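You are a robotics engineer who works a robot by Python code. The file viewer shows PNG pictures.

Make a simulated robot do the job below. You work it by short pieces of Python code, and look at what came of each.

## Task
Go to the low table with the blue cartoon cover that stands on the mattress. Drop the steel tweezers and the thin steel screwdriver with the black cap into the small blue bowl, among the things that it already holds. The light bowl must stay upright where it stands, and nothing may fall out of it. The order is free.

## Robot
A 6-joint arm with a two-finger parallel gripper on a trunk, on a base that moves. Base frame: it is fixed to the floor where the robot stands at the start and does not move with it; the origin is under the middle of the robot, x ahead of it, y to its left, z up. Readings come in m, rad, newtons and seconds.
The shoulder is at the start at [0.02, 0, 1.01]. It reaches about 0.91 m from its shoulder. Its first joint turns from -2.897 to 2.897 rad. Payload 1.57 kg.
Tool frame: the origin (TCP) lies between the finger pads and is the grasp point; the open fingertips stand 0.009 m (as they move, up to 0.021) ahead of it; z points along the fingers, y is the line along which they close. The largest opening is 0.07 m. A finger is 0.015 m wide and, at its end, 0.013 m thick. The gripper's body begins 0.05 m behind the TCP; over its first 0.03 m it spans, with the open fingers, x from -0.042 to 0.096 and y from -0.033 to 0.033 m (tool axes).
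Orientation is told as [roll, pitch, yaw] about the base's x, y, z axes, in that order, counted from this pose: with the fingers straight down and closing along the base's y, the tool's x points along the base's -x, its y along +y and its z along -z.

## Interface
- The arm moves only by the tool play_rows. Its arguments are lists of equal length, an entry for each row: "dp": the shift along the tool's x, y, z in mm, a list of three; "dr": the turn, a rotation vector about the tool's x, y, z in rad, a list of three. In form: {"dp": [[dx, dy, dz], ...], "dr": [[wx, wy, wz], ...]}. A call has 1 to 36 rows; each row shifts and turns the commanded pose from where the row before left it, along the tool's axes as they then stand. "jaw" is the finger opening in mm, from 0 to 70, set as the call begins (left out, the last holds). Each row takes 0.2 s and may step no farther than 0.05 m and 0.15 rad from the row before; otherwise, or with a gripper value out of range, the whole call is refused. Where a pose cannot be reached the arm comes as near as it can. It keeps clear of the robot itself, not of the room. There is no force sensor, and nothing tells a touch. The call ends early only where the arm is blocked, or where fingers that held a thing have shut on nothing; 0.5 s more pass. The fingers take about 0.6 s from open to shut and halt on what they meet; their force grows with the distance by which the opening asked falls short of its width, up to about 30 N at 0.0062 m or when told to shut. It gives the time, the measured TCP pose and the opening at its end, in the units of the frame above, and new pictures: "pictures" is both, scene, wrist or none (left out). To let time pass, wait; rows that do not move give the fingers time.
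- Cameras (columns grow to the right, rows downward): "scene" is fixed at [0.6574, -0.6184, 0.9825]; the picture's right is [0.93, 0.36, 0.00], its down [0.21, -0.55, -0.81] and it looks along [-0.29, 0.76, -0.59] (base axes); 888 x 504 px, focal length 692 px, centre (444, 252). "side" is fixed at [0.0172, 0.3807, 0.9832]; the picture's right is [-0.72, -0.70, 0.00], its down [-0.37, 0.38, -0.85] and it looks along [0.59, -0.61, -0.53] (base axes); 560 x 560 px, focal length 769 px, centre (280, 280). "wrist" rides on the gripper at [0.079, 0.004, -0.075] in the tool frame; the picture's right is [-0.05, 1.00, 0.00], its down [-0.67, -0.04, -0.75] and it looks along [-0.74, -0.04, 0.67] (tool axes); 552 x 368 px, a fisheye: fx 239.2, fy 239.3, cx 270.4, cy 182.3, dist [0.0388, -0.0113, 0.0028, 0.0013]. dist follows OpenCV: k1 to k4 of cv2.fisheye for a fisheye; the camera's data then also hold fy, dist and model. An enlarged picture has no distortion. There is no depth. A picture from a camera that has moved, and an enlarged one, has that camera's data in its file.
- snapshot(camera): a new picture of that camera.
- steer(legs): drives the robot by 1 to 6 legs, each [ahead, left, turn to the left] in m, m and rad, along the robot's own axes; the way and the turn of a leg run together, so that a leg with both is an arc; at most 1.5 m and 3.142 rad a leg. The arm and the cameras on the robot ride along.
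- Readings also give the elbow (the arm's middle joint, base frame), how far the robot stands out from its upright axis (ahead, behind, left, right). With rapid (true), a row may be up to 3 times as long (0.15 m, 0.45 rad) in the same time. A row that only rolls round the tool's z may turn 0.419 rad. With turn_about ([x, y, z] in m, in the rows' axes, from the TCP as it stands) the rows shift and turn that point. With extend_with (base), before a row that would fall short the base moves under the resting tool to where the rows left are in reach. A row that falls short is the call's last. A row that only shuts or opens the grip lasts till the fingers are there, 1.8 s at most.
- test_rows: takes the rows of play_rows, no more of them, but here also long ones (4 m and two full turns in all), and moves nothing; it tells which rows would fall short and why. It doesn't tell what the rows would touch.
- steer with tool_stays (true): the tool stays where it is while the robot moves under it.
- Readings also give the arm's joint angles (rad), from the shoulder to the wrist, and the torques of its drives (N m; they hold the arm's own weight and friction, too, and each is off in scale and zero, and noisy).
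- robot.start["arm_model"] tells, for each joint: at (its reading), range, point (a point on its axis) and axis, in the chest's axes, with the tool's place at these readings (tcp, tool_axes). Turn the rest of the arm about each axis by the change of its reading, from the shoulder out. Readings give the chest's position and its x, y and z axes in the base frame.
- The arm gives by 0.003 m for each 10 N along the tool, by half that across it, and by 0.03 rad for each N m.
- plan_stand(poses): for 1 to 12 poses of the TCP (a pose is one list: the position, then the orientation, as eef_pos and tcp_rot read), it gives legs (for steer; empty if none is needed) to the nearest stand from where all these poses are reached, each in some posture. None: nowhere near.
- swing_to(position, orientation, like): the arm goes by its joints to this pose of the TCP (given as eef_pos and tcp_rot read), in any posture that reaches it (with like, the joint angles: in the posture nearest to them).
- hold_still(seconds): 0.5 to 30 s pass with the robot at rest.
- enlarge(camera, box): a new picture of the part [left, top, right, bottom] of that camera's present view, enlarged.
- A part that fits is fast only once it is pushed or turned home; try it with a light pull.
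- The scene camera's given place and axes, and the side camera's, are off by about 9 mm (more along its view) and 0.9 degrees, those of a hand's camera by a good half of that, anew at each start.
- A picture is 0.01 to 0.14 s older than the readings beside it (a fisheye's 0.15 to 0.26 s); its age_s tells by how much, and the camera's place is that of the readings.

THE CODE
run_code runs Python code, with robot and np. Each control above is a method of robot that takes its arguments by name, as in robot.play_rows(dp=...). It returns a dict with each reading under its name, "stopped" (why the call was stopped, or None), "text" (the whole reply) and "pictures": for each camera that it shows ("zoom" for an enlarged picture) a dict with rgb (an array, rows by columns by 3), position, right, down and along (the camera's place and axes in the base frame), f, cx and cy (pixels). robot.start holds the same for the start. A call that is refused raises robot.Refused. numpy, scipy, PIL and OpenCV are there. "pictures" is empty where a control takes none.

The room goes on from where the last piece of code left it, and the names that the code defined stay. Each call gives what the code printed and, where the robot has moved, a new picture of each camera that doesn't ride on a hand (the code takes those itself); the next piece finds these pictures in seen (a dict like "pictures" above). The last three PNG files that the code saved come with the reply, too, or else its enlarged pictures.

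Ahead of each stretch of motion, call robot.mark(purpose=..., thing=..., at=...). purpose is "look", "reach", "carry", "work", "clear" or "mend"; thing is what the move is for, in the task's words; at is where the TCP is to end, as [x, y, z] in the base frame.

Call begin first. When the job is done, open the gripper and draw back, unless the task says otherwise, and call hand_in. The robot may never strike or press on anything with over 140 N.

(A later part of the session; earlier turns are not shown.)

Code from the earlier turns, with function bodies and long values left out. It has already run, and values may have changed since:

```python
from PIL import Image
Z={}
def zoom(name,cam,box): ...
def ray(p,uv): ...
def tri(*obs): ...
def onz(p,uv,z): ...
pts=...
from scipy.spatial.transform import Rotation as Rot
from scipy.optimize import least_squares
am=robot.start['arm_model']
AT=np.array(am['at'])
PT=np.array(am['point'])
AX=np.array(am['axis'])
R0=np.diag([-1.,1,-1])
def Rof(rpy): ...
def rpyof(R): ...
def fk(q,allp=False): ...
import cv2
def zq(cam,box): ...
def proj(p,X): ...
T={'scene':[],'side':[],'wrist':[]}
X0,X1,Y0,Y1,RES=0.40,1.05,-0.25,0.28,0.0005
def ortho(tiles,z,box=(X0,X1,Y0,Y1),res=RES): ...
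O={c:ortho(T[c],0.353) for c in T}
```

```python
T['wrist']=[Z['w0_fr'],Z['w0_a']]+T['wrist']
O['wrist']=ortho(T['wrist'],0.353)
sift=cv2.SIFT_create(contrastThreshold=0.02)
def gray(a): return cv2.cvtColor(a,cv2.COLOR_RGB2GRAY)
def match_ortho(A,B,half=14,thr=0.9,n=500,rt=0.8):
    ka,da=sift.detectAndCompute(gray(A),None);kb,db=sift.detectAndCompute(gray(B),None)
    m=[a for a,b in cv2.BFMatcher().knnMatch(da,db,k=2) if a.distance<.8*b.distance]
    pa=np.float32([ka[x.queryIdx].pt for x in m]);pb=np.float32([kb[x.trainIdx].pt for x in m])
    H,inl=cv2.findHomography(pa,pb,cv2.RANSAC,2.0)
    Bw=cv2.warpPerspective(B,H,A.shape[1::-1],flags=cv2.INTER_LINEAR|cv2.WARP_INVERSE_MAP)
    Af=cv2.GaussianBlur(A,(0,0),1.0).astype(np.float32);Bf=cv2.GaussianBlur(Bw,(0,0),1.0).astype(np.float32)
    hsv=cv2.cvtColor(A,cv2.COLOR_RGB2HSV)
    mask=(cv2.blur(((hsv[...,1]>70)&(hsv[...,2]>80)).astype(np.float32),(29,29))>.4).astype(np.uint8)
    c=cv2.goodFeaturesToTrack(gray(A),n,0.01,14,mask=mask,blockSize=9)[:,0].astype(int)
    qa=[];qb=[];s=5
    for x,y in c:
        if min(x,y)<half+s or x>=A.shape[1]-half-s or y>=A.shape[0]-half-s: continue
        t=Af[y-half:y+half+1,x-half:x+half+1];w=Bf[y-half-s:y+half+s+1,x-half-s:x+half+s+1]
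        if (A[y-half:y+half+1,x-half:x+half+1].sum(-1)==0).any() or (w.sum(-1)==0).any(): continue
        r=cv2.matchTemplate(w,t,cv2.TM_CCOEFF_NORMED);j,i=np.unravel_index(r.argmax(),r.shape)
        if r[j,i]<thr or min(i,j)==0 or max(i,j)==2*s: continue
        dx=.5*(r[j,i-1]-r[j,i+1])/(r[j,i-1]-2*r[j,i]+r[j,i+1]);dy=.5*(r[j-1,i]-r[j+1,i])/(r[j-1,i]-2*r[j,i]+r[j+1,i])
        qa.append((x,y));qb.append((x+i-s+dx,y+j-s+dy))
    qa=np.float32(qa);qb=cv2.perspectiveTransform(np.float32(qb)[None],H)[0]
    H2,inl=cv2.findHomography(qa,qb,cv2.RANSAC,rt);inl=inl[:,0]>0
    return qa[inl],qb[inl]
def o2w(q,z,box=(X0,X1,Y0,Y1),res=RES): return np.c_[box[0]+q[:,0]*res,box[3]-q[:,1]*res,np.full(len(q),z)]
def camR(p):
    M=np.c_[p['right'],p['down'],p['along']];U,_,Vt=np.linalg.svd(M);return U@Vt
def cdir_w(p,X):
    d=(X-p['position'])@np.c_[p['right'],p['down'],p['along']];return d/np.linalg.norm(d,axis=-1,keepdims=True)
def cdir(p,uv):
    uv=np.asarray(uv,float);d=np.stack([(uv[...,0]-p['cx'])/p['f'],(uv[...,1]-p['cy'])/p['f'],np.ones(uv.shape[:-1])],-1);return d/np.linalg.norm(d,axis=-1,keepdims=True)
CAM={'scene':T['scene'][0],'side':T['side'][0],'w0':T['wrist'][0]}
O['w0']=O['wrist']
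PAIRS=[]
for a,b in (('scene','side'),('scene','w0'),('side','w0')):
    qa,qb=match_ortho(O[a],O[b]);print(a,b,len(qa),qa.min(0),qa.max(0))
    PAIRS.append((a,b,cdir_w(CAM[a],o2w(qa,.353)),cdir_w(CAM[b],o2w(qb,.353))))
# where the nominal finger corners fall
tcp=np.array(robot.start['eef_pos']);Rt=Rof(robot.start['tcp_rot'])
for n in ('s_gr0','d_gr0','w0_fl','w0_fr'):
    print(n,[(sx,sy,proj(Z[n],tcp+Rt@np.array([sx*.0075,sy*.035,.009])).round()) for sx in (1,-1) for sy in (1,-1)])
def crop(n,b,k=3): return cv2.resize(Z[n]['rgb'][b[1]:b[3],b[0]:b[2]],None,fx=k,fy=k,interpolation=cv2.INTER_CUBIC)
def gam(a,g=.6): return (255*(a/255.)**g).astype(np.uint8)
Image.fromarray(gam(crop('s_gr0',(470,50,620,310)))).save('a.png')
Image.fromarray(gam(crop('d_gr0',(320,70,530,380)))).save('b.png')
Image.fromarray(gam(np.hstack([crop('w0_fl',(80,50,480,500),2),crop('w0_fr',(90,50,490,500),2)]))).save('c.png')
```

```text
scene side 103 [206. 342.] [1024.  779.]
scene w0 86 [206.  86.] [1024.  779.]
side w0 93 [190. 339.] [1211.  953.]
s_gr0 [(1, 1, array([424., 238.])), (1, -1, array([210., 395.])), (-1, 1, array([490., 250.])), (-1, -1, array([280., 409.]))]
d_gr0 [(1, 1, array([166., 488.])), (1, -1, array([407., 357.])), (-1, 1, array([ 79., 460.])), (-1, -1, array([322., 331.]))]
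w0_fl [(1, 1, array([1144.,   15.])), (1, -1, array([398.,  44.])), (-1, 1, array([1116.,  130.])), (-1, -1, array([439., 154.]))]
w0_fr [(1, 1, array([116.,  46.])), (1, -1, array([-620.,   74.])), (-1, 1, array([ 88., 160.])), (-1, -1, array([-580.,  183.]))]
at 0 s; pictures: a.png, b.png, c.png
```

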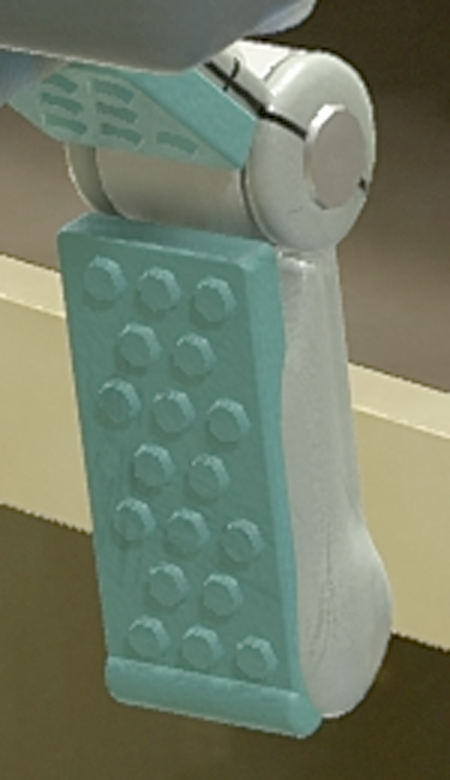

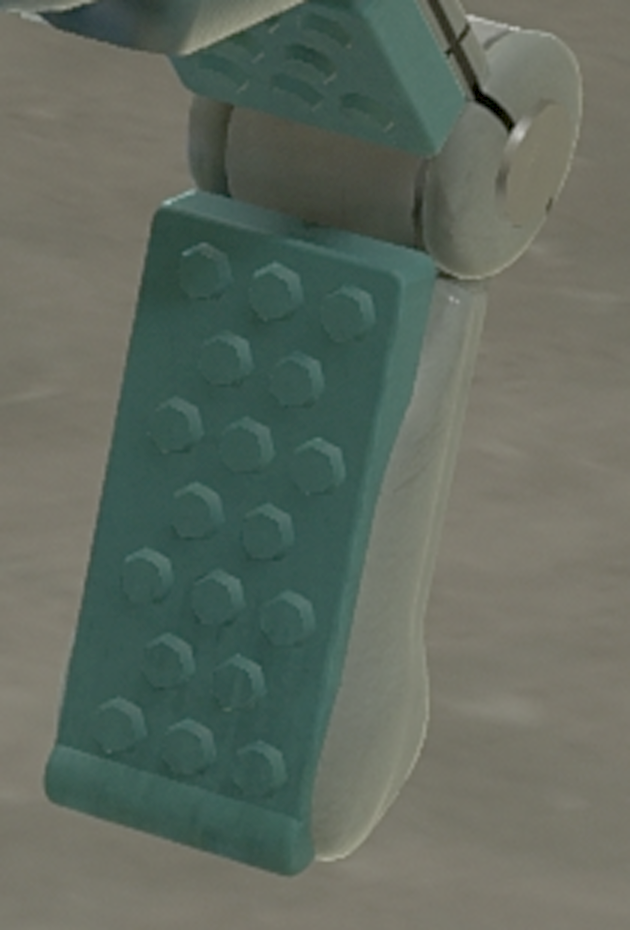

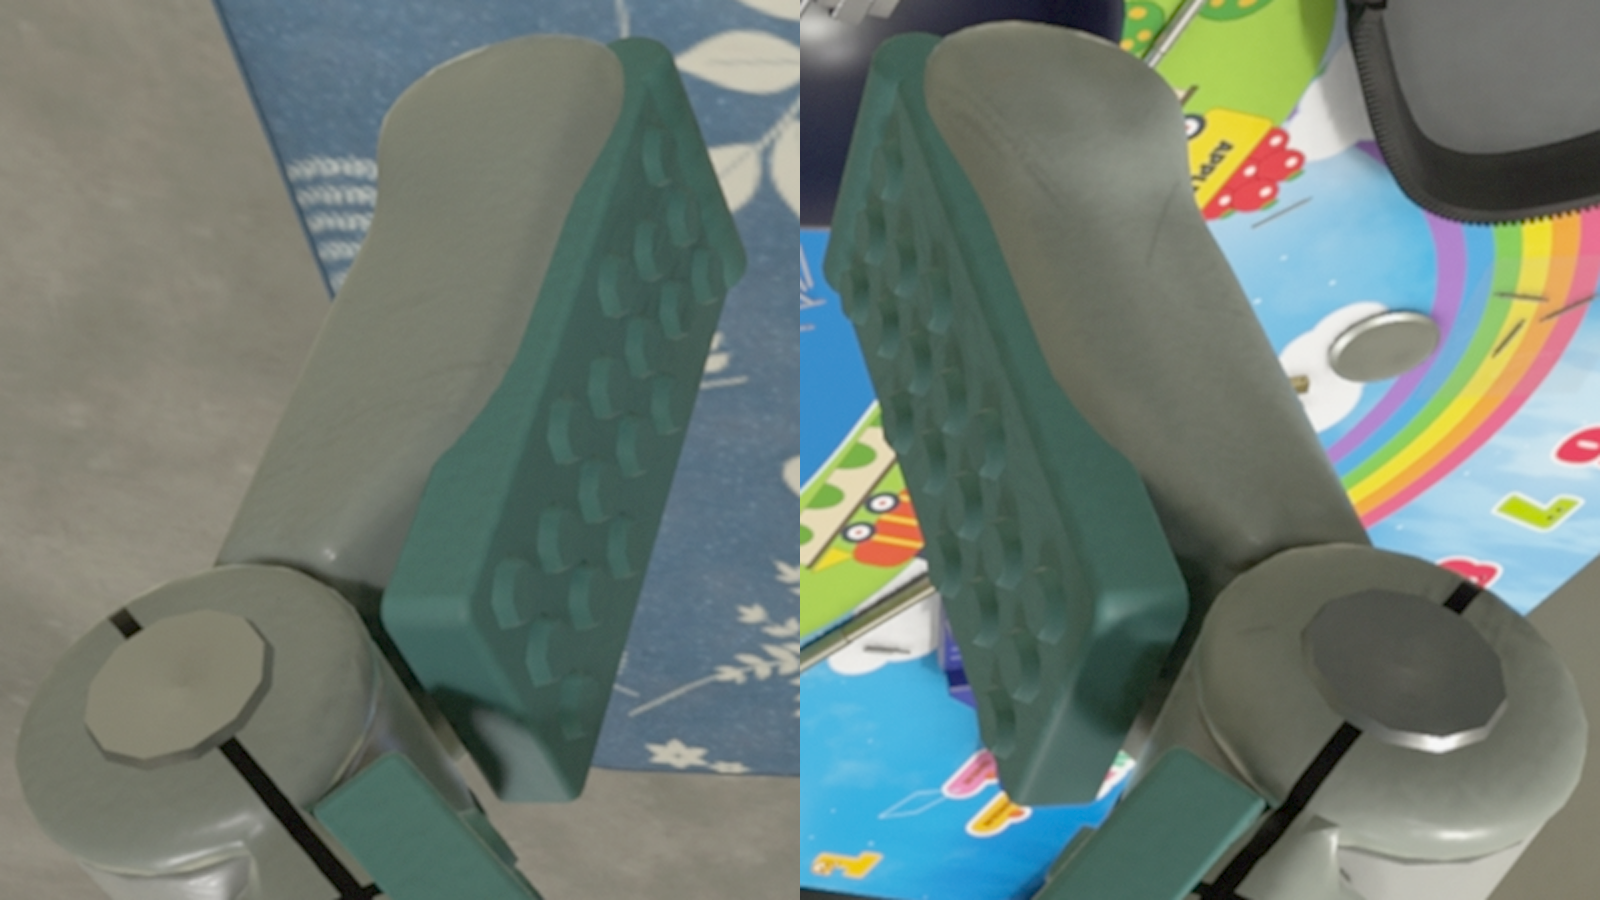

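```python
sa=lambda u,v:('scene',cdir(Z['s_gr0'],(470+u/3,50+v/3)))
sb=lambda u,v:('side',cdir(Z['d_gr0'],(320+u/3,70+v/3)))
wl=lambda u,v:('w0',cdir(Z['w0_fl'],(80+u/2,50+v/2)))
wr=lambda u,v:('w0',cdir(Z['w0_fr'],(90+(u-800)/2,50+v/2)))
# (pose, feature, sx, sy, (camera, direction))
FO=[('w0','K',-1,1,sa(340,155)),('w0','K',-1,-1,('scene',cdir(Z['s_gr0'],(300,290)))),
('w0','K',1,-1,sb(540,165)),('w0','K',1,1,('side',cdir(Z['d_gr0'],(178,282)))),
('w0','K',1,-1,wl(176,685)),('w0','K',1,1,wr(1408,662)),
('w0','L',1,-1,wl(640,58)),('w0','L',1,1,wr(905,54)),('w0','L',-1,1,sa(306,718)),('w0','L',1,1,sa(118,682)),('w0','L',1,-1,sb(298,848)),('w0','L',-1,-1,sb(62,778))]
for f,rows in (('B1',([(102,281),(157,292),(212,302)],[(346,315),(273,293),(202,272)],[(520,592),(550,652),(578,706)])),('B7',([(146,638),(200,649),(254,659)],[(258,770),(187,748),(117,726)],[(662,155),(686,217),(709,273)]))):
    for i,sx in enumerate((1,0,-1)):
        FO+= [('w0',f,sx,1,sa(*rows[0][i])),('w0',f,sx,-1,sb(*rows[1][i])),('w0',f,sx,-1,wl(*rows[2][i]))]
FP={'K':([.011,.044,-.032],[.01,.01,.01]),'L':([.0072,.0362,.0075],[.0004,.0005,.0005]),'B1':([.0045,.035,-.022],[.01,.01,.01]),'B7':([.0045,.03475,.004],[.01,.0005,.01])}
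POSE={'w0':(np.array(robot.start['eef_pos']),Rof(robot.start['tcp_rot']))}
# nominal mount
Rm0=np.diag([-1.,1,-1])@camR(CAM['w0']);tm0=np.array([.079,.004,-.075])
rv=lambda v:Rot.from_rotvec(v).as_matrix()
def unpack(x):
    S={};i=0
    for c in ('scene','side'):
        S[c]=(CAM[c]['position']+x[i:i+3],rv(x[i+3:i+6])@camR(CAM[c]));i+=6
    S['mount']=(tm0+x[i:i+3],rv(x[i+3:i+6])@Rm0);i+=6
    S['plane']=x[i:i+3]+[.353,0,0];i+=3
    for f in FP: S[f]=np.array(FP[f][0])+x[i:i+3];i+=3
    for k in POSE:
        t=POSE[k][0]+x[i:i+3];R=rv(x[i+3:i+6])@POSE[k][1];i+=6
        S['T'+k]=(t,R);S[k]=(t+R@S['mount'][0],R@S['mount'][1])
    return S
def sig():
    return np.array(([.007]*3+[.012]*3)*2+[.004]*3+[.008]*3+[.05,.002,.002]+sum([FP[f][1] for f in FP],[])+([.0006]*3+[.002]*3)*len(POSE))
def hit(S,c,d,dz=0):
    o,R=S[c];D=d@R.T;h,a,b=S['plane'];n=np.array([-a,-b,1]);s=((np.array([.6,0,h+dz])-o)@n)/(D@n);return o+D*np.asarray(s)[...,None]
def res(x,parts=False):
    S=unpack(x);r=[x/sig()]
    for a,b,da,db in PAIRS: r.append(((hit(S,a,da)-hit(S,b,db))[:,:2]/.0003).ravel())
    rf=[]
    for k,f,sx,sy,(c,d) in FO:
        t,R=S['T'+k];X=t+R@(S[f]*[sx,sy,1]);o,Rc=S[c];v=Rc.T@(X-o);rf.append(np.cross(v,d)/.0002)
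    r.append(np.ravel(rf))
    return r if parts else np.concatenate(r)
def solve():
    global S,sol
    sol=least_squares(res,np.zeros(len(sig())),x_scale=sig(),loss='soft_l1',f_scale=2.5);S=unpack(sol.x)
    C=np.linalg.inv(sol.jac.T@sol.jac);sd=np.sqrt(np.diag(C))
    print('rms',[round(float(np.sqrt(np.mean(p**2))),2) for p in res(sol.x,True)])
    for n,i in (('scene',0),('side',6),('mount',12)): print(n,sol.x[i:i+6].round(4),sd[i:i+6].round(4))
    print('plane',S['plane'].round(4),sd[18:21].round(4))
    for f in FP: print(f,S[f].round(4))
    j=21+3*len(FP)
    for n,k in enumerate(POSE): print(k,sol.x[j+6*n:j+6*n+6].round(4))
np.set_printoptions(suppress=True,linewidth=150)
solve()
```

```text
rms [0.53, 0.17, 0.39, 0.28, 0.38]
scene [-0.0036  0.0008  0.0005  0.0145  0.0046  0.0231] [0.0026 0.0029 0.002  0.0016 0.0017 0.0027]
side [-0.0023 -0.0038  0.0032  0.0011  0.0068  0.0107] [0.0026 0.0037 0.0021 0.0016 0.0017 0.0027]
mount [ 0.0001 -0.0013 -0.0001  0.0034  0.0008  0.0032] [0.0005 0.0002 0.0007 0.0013 0.002  0.002 ]
plane [0.3646 0.0001 0.0013] [0.0025 0.0017 0.0016]
K [ 0.0088  0.0451 -0.028 ]
L [0.0071 0.0358 0.0075]
B1 [ 0.0042  0.0357 -0.0212]
B7 [0.0042 0.0351 0.0037]
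w0 [ 0.      0.     -0.     -0.002  -0.0001 -0.0009]
at 0 s; pictures: none, as the robot has not moved
```

```python
def fix(p,c):
    q=dict(p);o,R=S[c];q.update(position=o,right=R[:,0],down=R[:,1],along=R[:,2]);return q
def F(n): return fix(Z[n],{'s':'scene','d':'side'}.get(n.split('_')[0],n.split('_')[0]))
def measure():
    global M
    M={}
    for k,v in pts.items():
        x,e=tri(*[(F(n),uv) for n,uv in v]);M[k]=x;print(k,x.round(4),np.round(e,4))
measure()
H=S['plane'][0]
print('sd tip',onz(F('w0_a'),(334,346),H+.002))
print('grey cap',onz(F('s_bowl'),(566,428),H+.003),'small tip',onz(F('d_bowl'),(346,447),H+.002))
rim={'s_bowl':[(211,190),(225,128),(300,72),(400,56),(500,71),(600,123),(655,190),(667,245),(640,320),(570,368),(480,382),(380,367),(290,322),(230,258)],
     'd_bowl':[(43,220),(70,155),(150,95),(280,66),(400,85),(470,135),(495,200),(465,272),(380,332),(250,356),(140,335),(70,285)]}
def fitrim():
    def rr(x):
        out=[]
        n=np.array([x[4],x[5],1]);n/=np.linalg.norm(n)
        for k,L in rim.items():
            for uv in L:
                o,d=ray(F(k),uv);X=o+d*((x[:3]-o)@n)/(d@n);out.append(np.linalg.norm(X-x[:3])-x[3])
        return out
    s=least_squares(rr,[.6,-.04,.41,.05,0,0]);print('rim',s.x.round(4),np.abs(s.fun).max());return s.x
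BW=fitrim()
box=(0.42,0.72,-0.13,0.12)
for c,t in (('scene',T['scene']),('side',T['side']),('w0',T['wrist'])):
    Image.fromarray(ortho([fix(p,c) for p in t],H,box,1/3000)).save('o_'+c+'.png')
```

```text
tipA [ 0.5573 -0.0845  0.3677] [0.0002 0.0002]
tipB [ 0.5597 -0.0778  0.3676] [0.0001 0.0001]
butt_top [ 0.4512 -0.0468  0.3745] [0.0001 0.0001]
butt_bot [ 0.4514 -0.0473  0.3653] [0.0002 0.0002]
w1 [0.6467 0.0644 0.3649] [0. 0.]
w2 [0.6674 0.0579 0.3649] [0.0001 0.0001]
w3 [0.6881 0.0511 0.3648] [0.0001 0.0001]
w4 [0.7087 0.0445 0.3647] [0.0001 0.0001]
bearA [ 0.5001 -0.0387  0.365 ] [0.0001 0.0001]
bearB [ 0.5158 -0.048   0.3649] [0.0001 0.0001]
fold [ 0.5046 -0.0106  0.365 ] [0.0003 0.0003]
fold2 [ 0.4489 -0.0534  0.3653] [0.0001 0.0001]
cap [0.6474 0.0403 0.3682] [0.0003 0.0003]
ring [0.6183 0.049  0.368 ] [0.0004 0.0004]
sd tip [0.56795931 0.06549127 0.36656753]
grey cap [ 0.61594391 -0.04558793  0.36756753] small tip [ 0.54564521 -0.02745386  0.36656753]
rim [ 0.5783 -0.036   0.4138  0.0511  0.0011 -0.003 ] 0.0010736755018924751
at 0 s; pictures: o_scene.png, o_side.png, o_w0.png
```

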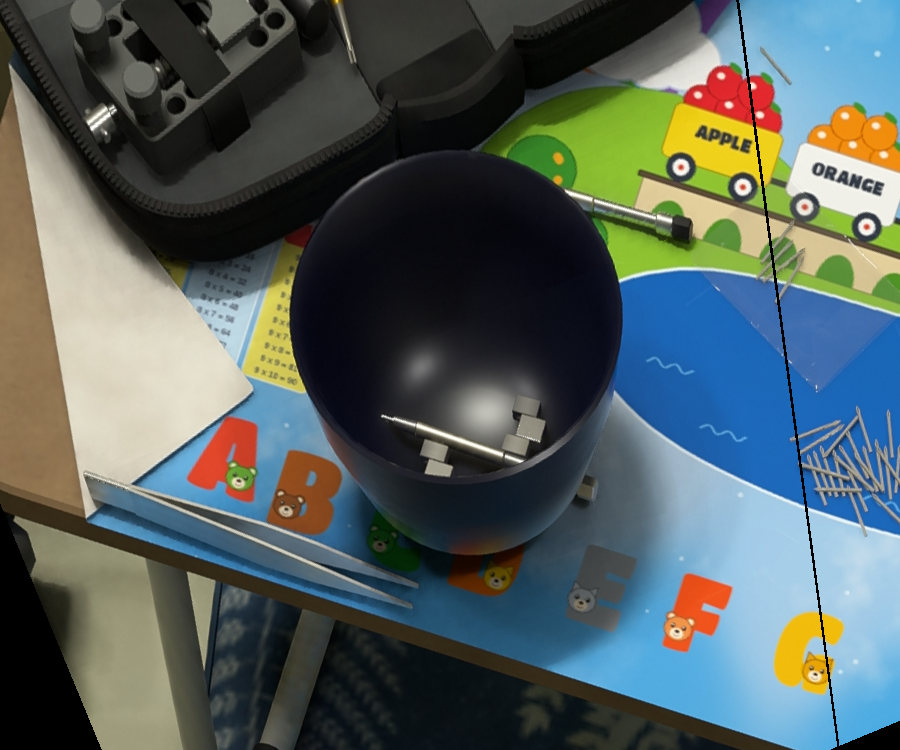

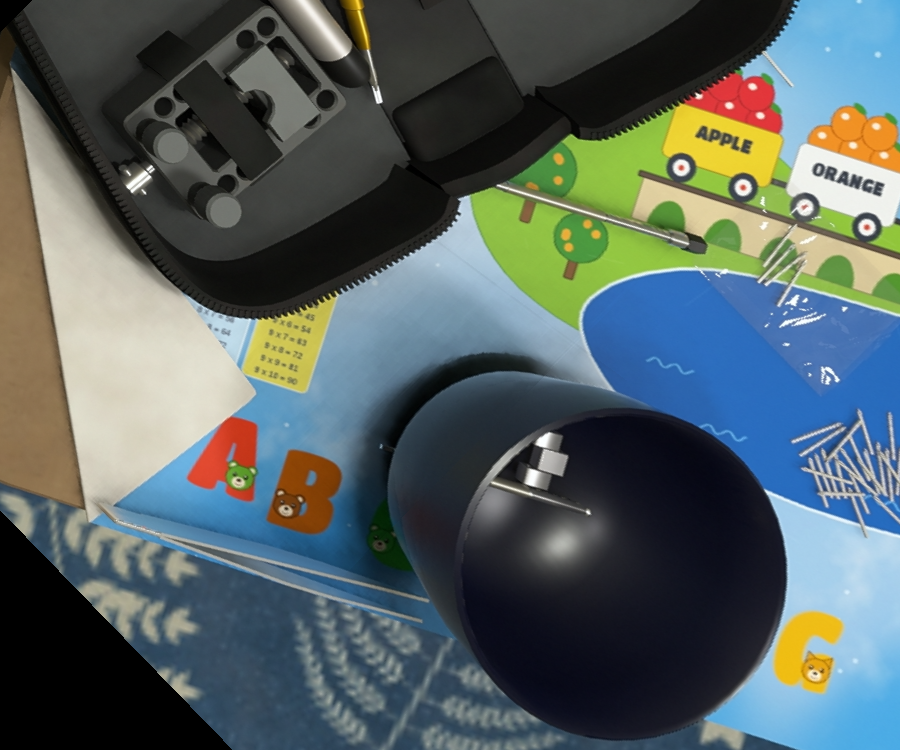

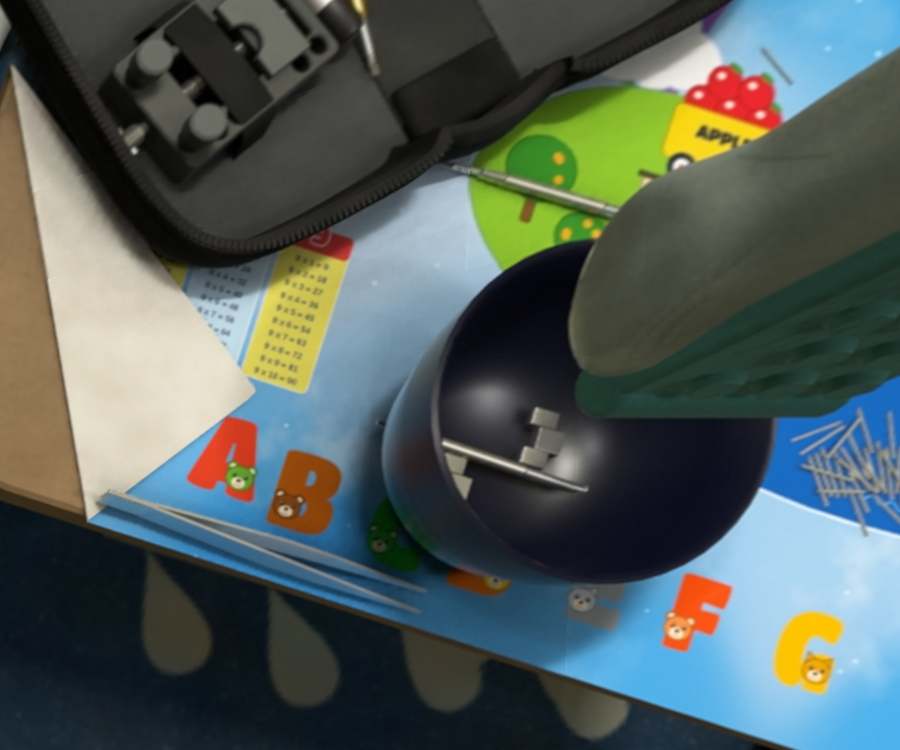

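```python
sil={'s_bowl':[(214,235),(225,280),(245,328),(265,368),(300,408),(350,440),(400,453),(450,457),(500,447),(550,424),(590,395),(620,362)],
     'd_bowl':[(48,262),(62,300),(85,340),(110,378),(140,408),(190,435),(260,447),(320,440),(380,420),(420,390),(445,350),(470,305)]}
PROF=[]
for dz in np.arange(0,0.05,0.004):
    r=min(np.linalg.norm(onz(F(k),uv,H+dz)[:2]-BW[:2]) for k in sil for uv in sil[k]);PROF.append((dz,r));print(round(dz,3),round(r,4))
def oray(c,uv,z=None,box=box,res=1/3000):
    X=np.array([box[0]+uv[0]*res,box[3]-uv[1]*res,H if z is None else z]);o=S[c][0];d=X-o;return o,d/np.linalg.norm(d)
def tri2(*rs):
    A=np.zeros((3,3));b=np.zeros(3)
    for o,d in rs:
        Mx=np.eye(3)-np.outer(d,d);A+=Mx;b+=Mx@o
    x=np.linalg.solve(A,b);return x.round(4),np.round([np.linalg.norm(np.cross(x-o,d)) for o,d in rs],4)
print('bar far tip',tri2(oray('side',(589,512)),oray('w0',(587,489))))
print('link',tri2(oray('side',(552,461)),oray('w0',(549,440)),oray('scene',(531,427))))
print('peg',tri2(oray('side',(224,210)),oray('w0',(208,123)),oray('scene',(139,78))))
print('case rim',tri2(oray('side',(458,200)),oray('w0',(449,130)),oray('scene',(388,96))))
print('case rim',tri2(oray('side',(575,128)),oray('w0',(570,60)),oray('scene',(515,30))))
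print('tw fork',tri2(oray('side',(161,535)),oray('w0',(157,505)),oray('scene',(135,488))))
```

```text
0.0 0.0269
0.004 0.0311
0.008 0.0353
0.012 0.0388
0.016 0.0409
0.02 0.0428
0.024 0.0445
0.028 0.0463
0.032 0.0474
0.036 0.0487
0.04 0.0496
0.044 0.0503
0.048 0.0514
bar far tip (array([ 0.6091, -0.0455,  0.3721]), array([0., 0.]))
link (array([ 0.5975, -0.0291,  0.3714]), array([0.0001, 0.0002, 0.0002]))
peg (array([0.4744, 0.0636, 0.3907]), array([0.0002, 0.0003, 0.0002]))
case rim (array([0.5533, 0.0641, 0.3858]), array([0.0004, 0.0003, 0.0005]))
case rim (array([0.5933, 0.087 , 0.3841]), array([0.0004, 0.0003, 0.0003]))
tw fork (array([ 0.4673, -0.0515,  0.3739]), array([0.0006, 0.0002, 0.0005]))
at 0 s; pictures: none, as the robot has not moved
```

```python
from scipy.spatial.transform import Slerp
from scipy.interpolate import PchipInterpolator
def torows(cur,path):
    p,R=cur;dp=[];dr=[]
    for q,Q in path:
        dp.append((R.T@(q-p)*1000).tolist());dr.append(Rot.from_matrix(R.T@Q).as_rotvec().tolist());p,R=q,Q
    return dict(dp=dp,dr=dr)
def smooth(cur,way,n,w=0.15):
    # way: list of (pos, rpy); one eased sweep through them
    K=np.array([np.r_[cur[0],rpyof(cur[1])]]+[np.r_[p,r] for p,r in way])
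    s=np.r_[0,np.cumsum(np.sqrt((np.diff(K[:,:3],axis=0)**2).sum(1)+(w**2)*(np.diff(K[:,3:],axis=0)**2).sum(1)))]
    f=PchipInterpolator(s,K);t=np.arange(1,n+1)/n;u=(1-np.cos(np.pi*t))/2
    return [(k[:3],Rof(k[3:])) for k in f(u*s[-1])]
def tw_geom():
    butt=(M['butt_top']+M['butt_bot'])/2;tip=(M['tipA']+M['tipB'])/2
    u=tip-butt;u[2]=0;L=np.linalg.norm(u);u/=L
    return butt,u,L,np.arctan2(u[1],u[0])
butt,u,L,yaw=tw_geom();print(butt,u,L,yaw)
g=butt+0.046*u
hover=np.array([g[0],g[1],H+0.021+0.04])
cur=S['Tw0'];print(cur[0],rpyof(cur[1]))
path=smooth(cur,[(hover+[-0.02,-0.014,0.07],[0,0,yaw*.92]),(hover,[0,0,yaw])],14)
r=torows(cur,path);print(np.linalg.norm(r['dp'],axis=1).round(1))
print(robot.test_rows(**r)['text'])
test=[(hover,Rof([0,0,yaw])),(hover-[0,0,.04],Rof([0,0,yaw])),(hover+[0,0,.05],Rof([0,0,yaw])),(np.array([.577,-.05,.413]),Rof([0,-.55,yaw])),(np.array([.577,-.05,.48]),Rof([0,-.4,yaw])),
(np.array([.613,.05,.47]),Rof([0,-.25,-.3])),(np.array([.613,.0505,.386]),Rof([0,-.25,-.3])),(np.array([.613,.05,.47]),Rof([0,-.25,-.3])),(np.array([.585,-.026,.412]),Rof([0,.15,-.3]))]
print(robot.test_rows(**torows(cur,test))['text'])
```

```text
[ 0.45126128 -0.04705809  0.3699051 ] [ 0.95307866 -0.30272277  0.        ] 0.11253069398411077 -0.3075481778636669
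[ 0.31734265 -0.18777847  0.7266711 ] [-0.000014    0.00187072 -0.00189864]
[ 5.1 14.9 23.8 31.2 36.7 40.3 41.8 41.2 38.7 34.3 29.5 22.9 14.3  4.8]
every row is in reach
would fall short: row 4, 5 (row 4: the arm can't take that pose from this posture; short by 0.073 m and 0.401 rad; another posture of the arm reaches the last pose; with extend_with the robot looks for a place from which the rows are in reach)
at 0 s; pictures: scene, side
```

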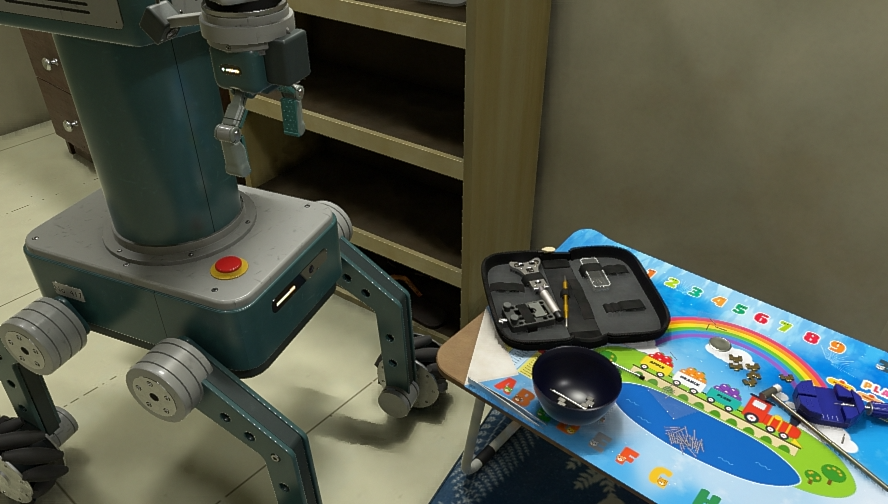

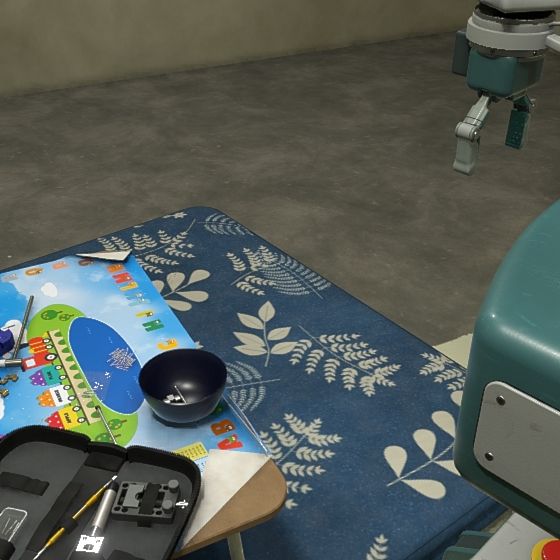

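```python
CH=np.array(robot.start['chest position']);IDX=[0,1,3,4,5,6]
def ik(p,R,q0):
    def rr(x):
        q=np.zeros(7);q[IDX]=x;t,Q=fk(q);return np.r_[t+CH+Q@[0,0,.0028]-p,.2*Rot.from_matrix(Q@R.T).as_rotvec()]
    s=least_squares(rr,np.array(q0)[IDX]);q=np.zeros(7);q[IDX]=s.x;return q,np.abs(s.fun).max()
def show_ik(path,q):
    for p,R in path:
        q,e=ik(p,R,q);print((p+R[:,2]*.021).round(3),q[IDX].round(2),round(e,4))
    return q
def sd_geom():
    tip=onz(F('w0_a'),(334,346),H+.002);u=M['cap']-tip;u[2]=0;u/=np.linalg.norm(u);return M['cap'],u,np.arctan2(u[1],u[0])
cap,us,ys=sd_geom();print(cap,us,ys)
PS=-0.2
Rg=Rof([0,PS,ys]);gs=cap-0.032*us;gs[2]=H+0.002
grasp=gs-Rg[:,2]*0.021
hover=grasp-Rg[:,2]*0.03
path1=smooth(cur,[(hover+[-0.03,-0.016,0.075],[0,PS*.8,ys*.9]),(hover,[0,PS,ys])],17)
q=show_ik(path1,robot.start['joint angles']);print()
q=show_ik([(grasp,Rg)],q);print()
p2=smooth((grasp,Rg),[(grasp+[.004,-.003,.06],[0,PS,ys]),(np.array([.585,-.025,.462]),[0,.08,-.7]),(np.array([.578,-.04,.41]),[0,.2,-.8])],12)
q=show_ik(p2,q);print()
gt=np.array([g[0],g[1],H+.023])
p3=smooth(p2[-1],[(np.array([.575,-.04,.455]),[0,.15,-.75]),(gt+[0.004,0,.06],[0,0,yaw]),(gt,[0,0,yaw])],12)
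q=show_ik(p3,q);print()
p4=smooth(p3[-1],[(gt+[0,0,.065],[0,0,yaw]),(np.array([.58,-.04,.475]),[0,-.35,-.8]),(np.array([.588,-.032,.414]),[0,-.53,-.85])],16)
q=show_ik(p4,q)
r1=torows(cur,path1);print(np.linalg.norm(r1['dp'],axis=1).round(1))
print(robot.test_rows(**torows(cur,path1[::2]+[(grasp,Rg)]+p2[1::2]+p3[1::2]+p4[1::2]))['text'])
```

```text
[0.64739334 0.04031632 0.36815355] [ 0.9532702  -0.30211905  0.        ] -0.3069148035111902
[ 0.321 -0.184  0.704] [ 0.55  0.69  2.3  -0.    0.16 -0.54] 0.0
[ 0.331 -0.174  0.701] [ 0.51  0.7   2.29  0.01  0.15 -0.5 ] 0.0
[ 0.348 -0.158  0.694] [ 0.45  0.73  2.26  0.03  0.15 -0.44] 0.0
[ 0.37  -0.137  0.684] [ 0.37  0.76  2.22  0.04  0.14 -0.36] 0.0
[ 0.396 -0.113  0.67 ] [ 0.29  0.82  2.16  0.05  0.13 -0.26] 0.0
[ 0.424 -0.087  0.651] [ 0.21  0.88  2.09  0.03  0.13 -0.13] 0.0
[ 0.453 -0.061  0.628] [ 0.14  0.96  1.99 -0.    0.13  0.01] 0.0
[ 0.481 -0.037  0.601] [ 0.07  1.05  1.88 -0.06  0.13  0.16] 0.0
[ 0.508 -0.014  0.572] [ 0.02  1.15  1.76 -0.12  0.14  0.3 ] 0.0
[0.533 0.004 0.542] [-0.02  1.25  1.62 -0.18  0.16  0.43] 0.0
[0.554 0.02  0.511] [-0.05  1.35  1.48 -0.22  0.18  0.52] 0.0
[0.573 0.032 0.483] [-0.08  1.44  1.35 -0.24  0.21  0.58] 0.0
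[0.588 0.04  0.457] [-0.1   1.54  1.21 -0.26  0.24  0.62] 0.0
[0.598 0.046 0.432] [-0.11  1.63  1.08 -0.26  0.27  0.65] 0.0
[0.606 0.049 0.412] [-0.11  1.7   0.97 -0.26  0.3   0.66] 0.0
[0.61  0.051 0.4  ] [-0.12  1.75  0.89 -0.25  0.33  0.66] 0.0
[0.611 0.052 0.396] [-0.12  1.77  0.86 -0.25  0.33  0.66] 0.0

[0.617 0.05  0.367] [-0.11  1.91  0.64 -0.2   0.42  0.6 ] 0.0

[0.618 0.05  0.372] [-0.11  1.89  0.67 -0.21  0.41  0.6 ] 0.0
[0.619 0.05  0.387] [-0.11  1.83  0.75 -0.22  0.38  0.62] 0.0
[0.621 0.049 0.408] [-0.11  1.75  0.86 -0.23  0.36  0.63] 0.0
[0.621 0.047 0.426] [-0.11  1.69  0.94 -0.24  0.34  0.64] 0.0
[0.617 0.038 0.432] [-0.09  1.67  0.97 -0.21  0.36  0.63] 0.0
[0.605 0.015 0.437] [-0.04  1.65  0.97 -0.11  0.44  0.61] 0.0
[ 0.592 -0.01   0.44 ] [0.02 1.65 0.96 0.01 0.54 0.59] 0.0
[ 0.583 -0.025  0.441] [0.06 1.66 0.92 0.09 0.63 0.57] 0.0
[ 0.579 -0.031  0.428] [0.09 1.73 0.83 0.13 0.7  0.56] 0.0
[ 0.577 -0.035  0.408] [0.1  1.82 0.69 0.15 0.78 0.56] 0.0
[ 0.575 -0.037  0.394] [0.11 1.9  0.55 0.16 0.85 0.57] 0.0
[ 0.575 -0.037  0.389] [0.11 1.94 0.48 0.16 0.88 0.57] 0.0

[ 0.575 -0.037  0.394] [0.11 1.91 0.54 0.16 0.85 0.57] 0.0
[ 0.575 -0.037  0.408] [0.11 1.82 0.68 0.16 0.79 0.56] 0.0
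[ 0.574 -0.038  0.427] [0.11 1.73 0.82 0.16 0.73 0.54] 0.0
[ 0.571 -0.038  0.434] [0.1  1.69 0.9  0.13 0.67 0.53] 0.0
[ 0.556 -0.043  0.433] [0.1  1.64 1.04 0.09 0.56 0.45] 0.0
[ 0.529 -0.052  0.432] [0.11 1.58 1.21 0.04 0.4  0.32] 0.0
[ 0.506 -0.059  0.429] [0.12 1.55 1.33 0.01 0.27 0.21] 0.0
[ 0.498 -0.061  0.424] [0.13 1.55 1.36 0.   0.23 0.18] 0.0
[ 0.496 -0.061  0.407] [0.13 1.6  1.31 0.   0.23 0.18] 0.0
[ 0.495 -0.061  0.386] [0.13 1.66 1.24 0.   0.24 0.18] 0.0
[ 0.495 -0.061  0.371] [0.13 1.71 1.19 0.   0.25 0.18] 0.0
[ 0.495 -0.061  0.367] [0.13 1.72 1.17 0.   0.25 0.18] 0.0

[ 0.495 -0.061  0.37 ] [0.13 1.71 1.18 0.   0.25 0.18] 0.0
[ 0.495 -0.061  0.379] [0.13 1.68 1.22 0.   0.24 0.18] 0.0
[ 0.495 -0.061  0.395] [0.13 1.64 1.27 0.   0.23 0.18] 0.0
[ 0.495 -0.061  0.413] [0.13 1.58 1.33 0.   0.23 0.18] 0.0
[ 0.495 -0.061  0.429] [0.13 1.54 1.38 0.   0.22 0.18] 0.0
[ 0.498 -0.06   0.436] [ 0.12  1.52  1.4  -0.01  0.21  0.21] 0.0
[ 0.514 -0.058  0.443] [ 0.11  1.51  1.4  -0.09  0.18  0.4 ] 0.0
[ 0.538 -0.054  0.448] [ 0.08  1.51  1.37 -0.41  0.16  0.87] 0.0
[ 0.563 -0.05   0.452] [ 0.04  1.52  1.33 -0.88  0.18  1.5 ] 0.0
[ 0.58  -0.046  0.455] [-0.    1.53  1.29 -1.16  0.24  1.9 ] 0.0
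[ 0.587 -0.044  0.453] [-0.03  1.55  1.27 -1.35  0.28  2.14] 0.0
[ 0.591 -0.043  0.44 ] [-0.05  1.6   1.22 -1.45  0.33  2.28] 0.0
[ 0.593 -0.041  0.423] [-0.06  1.66  1.15 -1.51  0.37  2.35] 0.0
[ 0.594 -0.041  0.408] [-0.08  1.71  1.09 -1.53  0.4   2.39] 0.0
[ 0.595 -0.04   0.399] [-0.08  1.75  1.05 -1.55  0.41  2.41] 0.0
[ 0.595 -0.04   0.396] [-0.08  1.76  1.04 -1.55  0.42  2.41] 0.0
[ 5.1 15.1 24.1 31.8 37.9 42.3 44.9 45.9 45.3 43.4 40.1 35.7 31.  27.8 21.4 13.1  4.4]
every row is in reach
at 0 s; pictures: scene, side
```

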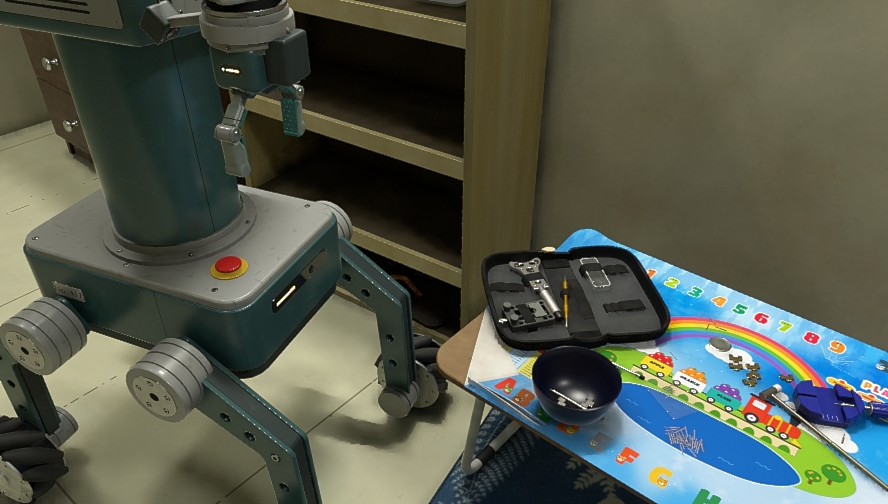

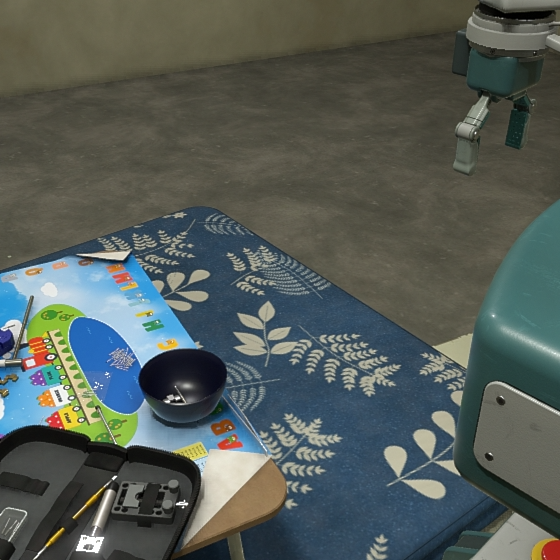

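```python
robot.mark(purpose='reach',thing='thin steel screwdriver with the black cap',at=grasp.tolist())
o=robot.play_rows(**r1,jaw=18,pictures='wrist');print(o['text'])
print('aim',hover,[0,PS,ys])
o1=o
Image.fromarray(o['pictures']['wrist']['rgb']).resize((1104,736)).save('a.png')
zoom('s_gr1','scene',[530,280,706,380])
zoom('d_gr1','side',[40,340,150,450]);
```

```text
time: 4.3
eef_pos: [0.6068, 0.0533, 0.4189]
tcp_rot: [-0.002, -0.198, -0.306]
finger_gap: 0.018
joint angles: [-0.117, 1.761, 0.0, 0.876, -0.251, 0.332, 0.653]
joint torques: [0.27, -24.9, -1.47, -6.88, -0.06, -0.42, 0.4]
elbow: [0.3664, 0.0419, 0.9043]
joints allow a turn about the tool's z of: [2.269, -3.665]
robot x, y, heading: [0.0004, -0.0051, 0.001]
stands out: [0.64, 0.371, 0.313, 0.317]
chest position: [0.0032, 0.0023, 1.008]
chest axes: [[1.0, 0.0, -0.0018], [0.0, 1.0, -0.001], [0.0018, 0.001, 1.0]]
aim [0.60723003 0.05304524 0.41655093] [0, -0.2, np.float64(-0.3069148035111902)]
s_gr1 (504, 888, 3) {'position': array([ 0.6574, -0.6184,  0.9825]), 'right': array([0.9331, 0.3597, 0.    ]), 'down': array([ 0.2105, -0.546 , -0.8109]), 'along': array([-0.2917,  0.7567, -0.5851]), 'f': 3489.5, 'cx': -433.0, 'cy': -141.1, 'age_s': 0.047}
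d_gr1 (560, 560, 3) {'position': array([0.0172, 0.3807, 0.9832]), 'right': array([-0.7179, -0.6962,  0.    ]), 'down': array([-0.3722,  0.3838, -0.8451]), 'along': array([ 0.5883, -0.6067, -0.5346]), 'f': 3916.4, 'cx': 1221.8, 'cy': -305.5, 'age_s': 0.034}
at 4 s; pictures: scene, side, a.png, s_gr1.png, d_gr1.png
```

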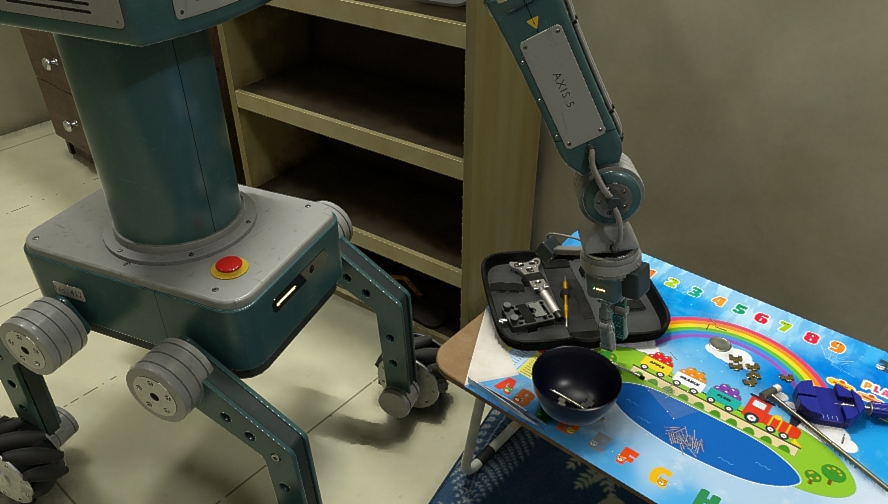

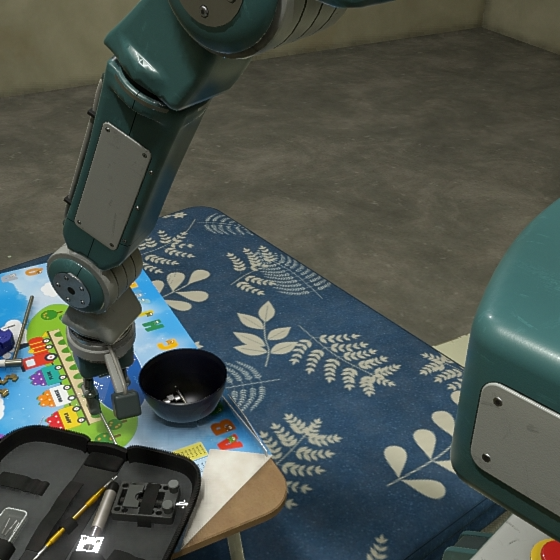

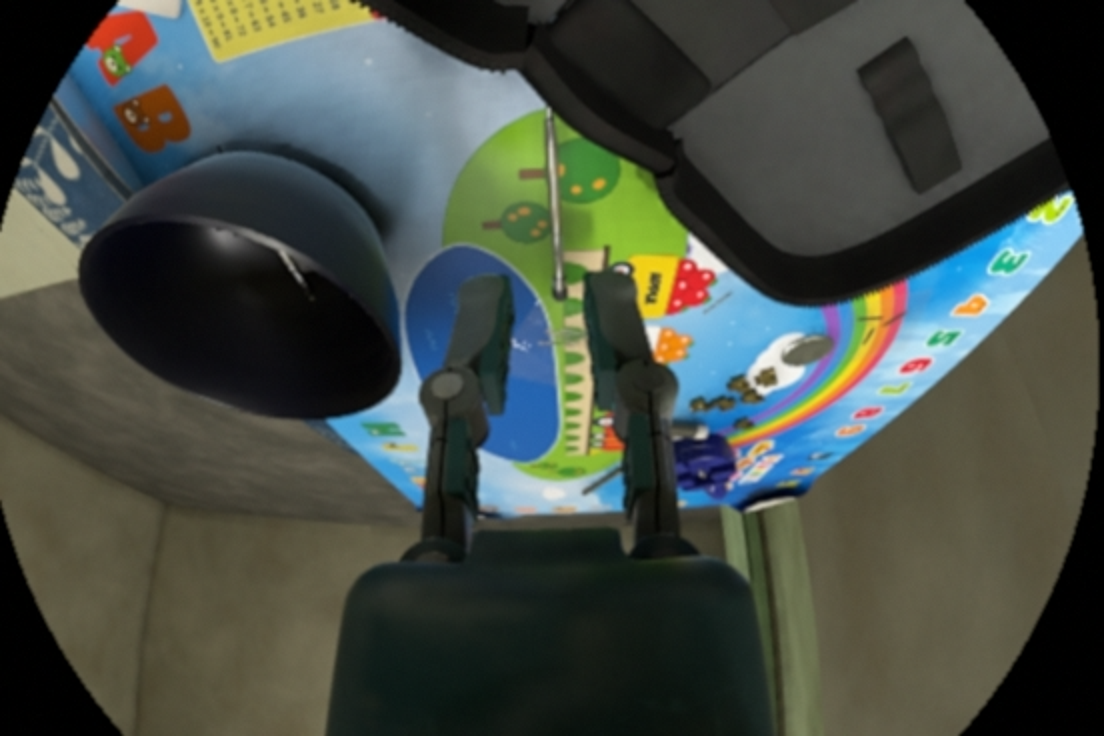

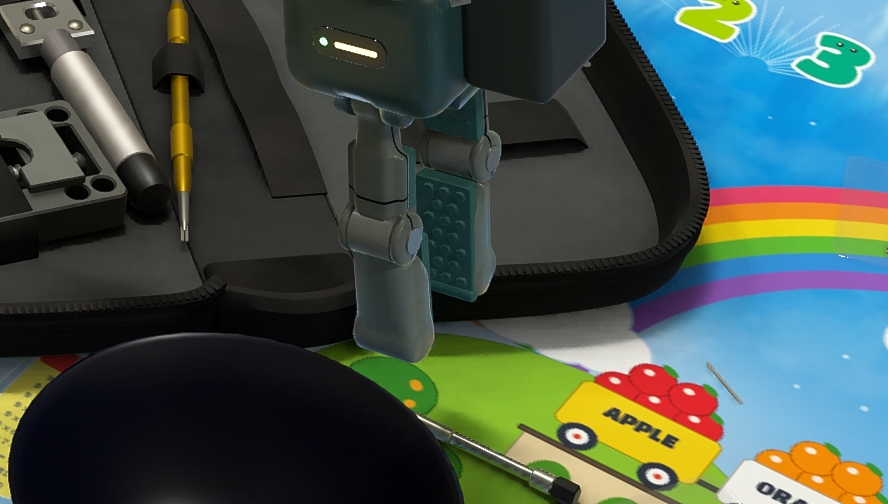

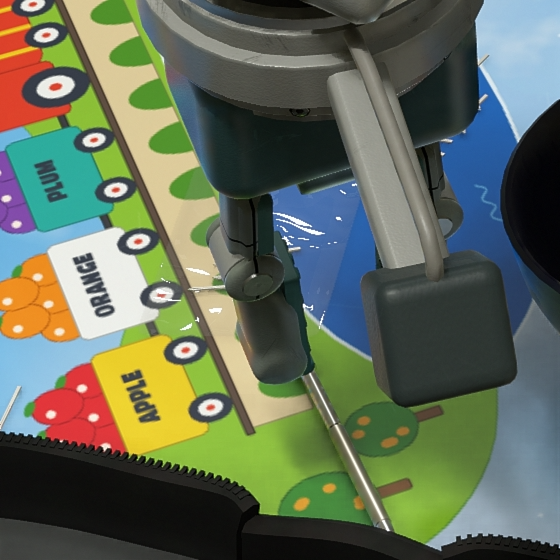

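```python
def add_pose(k,o,boxes):
    T[k]=[zq('wrist',b) for b in boxes]
    POSE[k]=(np.array(o['eef_pos']),Rof(o['tcp_rot']))
    t,R=POSE[k];S[k]=(t+R@S['mount'][0],R@S['mount'][1])
    tl=[fix(p,k) for p in T[k]];Ow=ortho(tl,H)
    for c in ('scene','side','w0'):
        tc=[fix(p,c) for p in T['wrist' if c=='w0' else c]]
        qa,qb=match_ortho(ortho(tc,H),Ow);print(c,k,len(qa),qa.min(0),qa.max(0))
        PAIRS.append((c,k,cdir_w(tc[0],o2w(qa,H)),cdir_w(tl[0],o2w(qb,H))))
    return Ow
Ow=add_pose('w1',o1,[[30,0,200,110],[380,90,540,210],[180,10,380,150],[200,110,380,245]])
solve();H=S['plane'][0]
zoom('w1_f','wrist',[205,110,345,225])
zoom('w1_sd','wrist',[215,25,345,160])
zoom('s_gr1b','scene',[540,285,688,369])
Image.fromarray(gam(crop('s_gr1b',(320,80,560,420)))).save('a.png')
Image.fromarray(gam(cv2.resize(Z['w1_f']['rgb'],None,fx=2,fy=2,interpolation=cv2.INTER_CUBIC))).save('b.png')
Image.fromarray(cv2.resize(Z['w1_sd']['rgb'],None,fx=2,fy=2,interpolation=cv2.INTER_CUBIC)).save('c.png')
```

```text
scene w1 67 [168.  30.] [909. 671.]
side w1 74 [168. 351.] [1159.  823.]
w0 w1 94 [168.  22.] [1190.  826.]
rms [0.56, 0.17, 0.41, 0.28, 0.38, 0.33, 0.45, 0.39]
scene [-0.0005 -0.0036  0.0035  0.0138  0.0039  0.0224] [0.0012 0.0012 0.0012 0.0013 0.0014 0.0018]
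side [-0.0048  0.0023  0.0052  0.0005  0.0063  0.01  ] [0.0014 0.0012 0.0013 0.0013 0.0013 0.0017]
mount [ 0.0009 -0.0012 -0.001   0.0034  0.0011  0.0036] [0.0002 0.0002 0.0005 0.0012 0.0017 0.0016]
plane [0.3608 0.0007 0.0006] [0.0008 0.0013 0.0012]
K [ 0.0089  0.0455 -0.0284]
L [0.0072 0.0362 0.0075]
B1 [ 0.0042  0.0361 -0.0215]
B7 [0.0042 0.0354 0.0036]
w0 [ 0.0004 -0.0001 -0.0002 -0.0025 -0.001  -0.0011]
w1 [-0.0003  0.0001  0.0002  0.0004  0.001  -0.0008]
w1_f (552, 552, 3) {'position': array([0.5207, 0.0862, 0.4765]), 'right': array([0.3487, 0.9372, 0.0092]), 'down': array([ 0.472 , -0.1841,  0.8622]), 'along': array([ 0.8097, -0.2963, -0.5066]), 'f': 892.6, 'cx': 256.8, 'cy': 336.0, 'age_s': 0.247}
w1_sd (552, 552, 3) {'position': array([0.5207, 0.0862, 0.4765]), 'right': array([0.3487, 0.9372, 0.0092]), 'down': array([ 0.472 , -0.1841,  0.8622]), 'along': array([ 0.8097, -0.2963, -0.5066]), 'f': 799.2, 'cx': 235.7, 'cy': 626.7, 'age_s': 0.247}
s_gr1b (504, 888, 3) {'position': array([ 0.6574, -0.6184,  0.9825]), 'right': array([0.9331, 0.3597, 0.    ]), 'down': array([ 0.2105, -0.546 , -0.8109]), 'along': array([-0.2917,  0.7567, -0.5851]), 'f': 4154.2, 'cx': -576.0, 'cy': -198.0, 'age_s': 0.047}
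at 4 s; pictures: a.png, b.png, c.png
```

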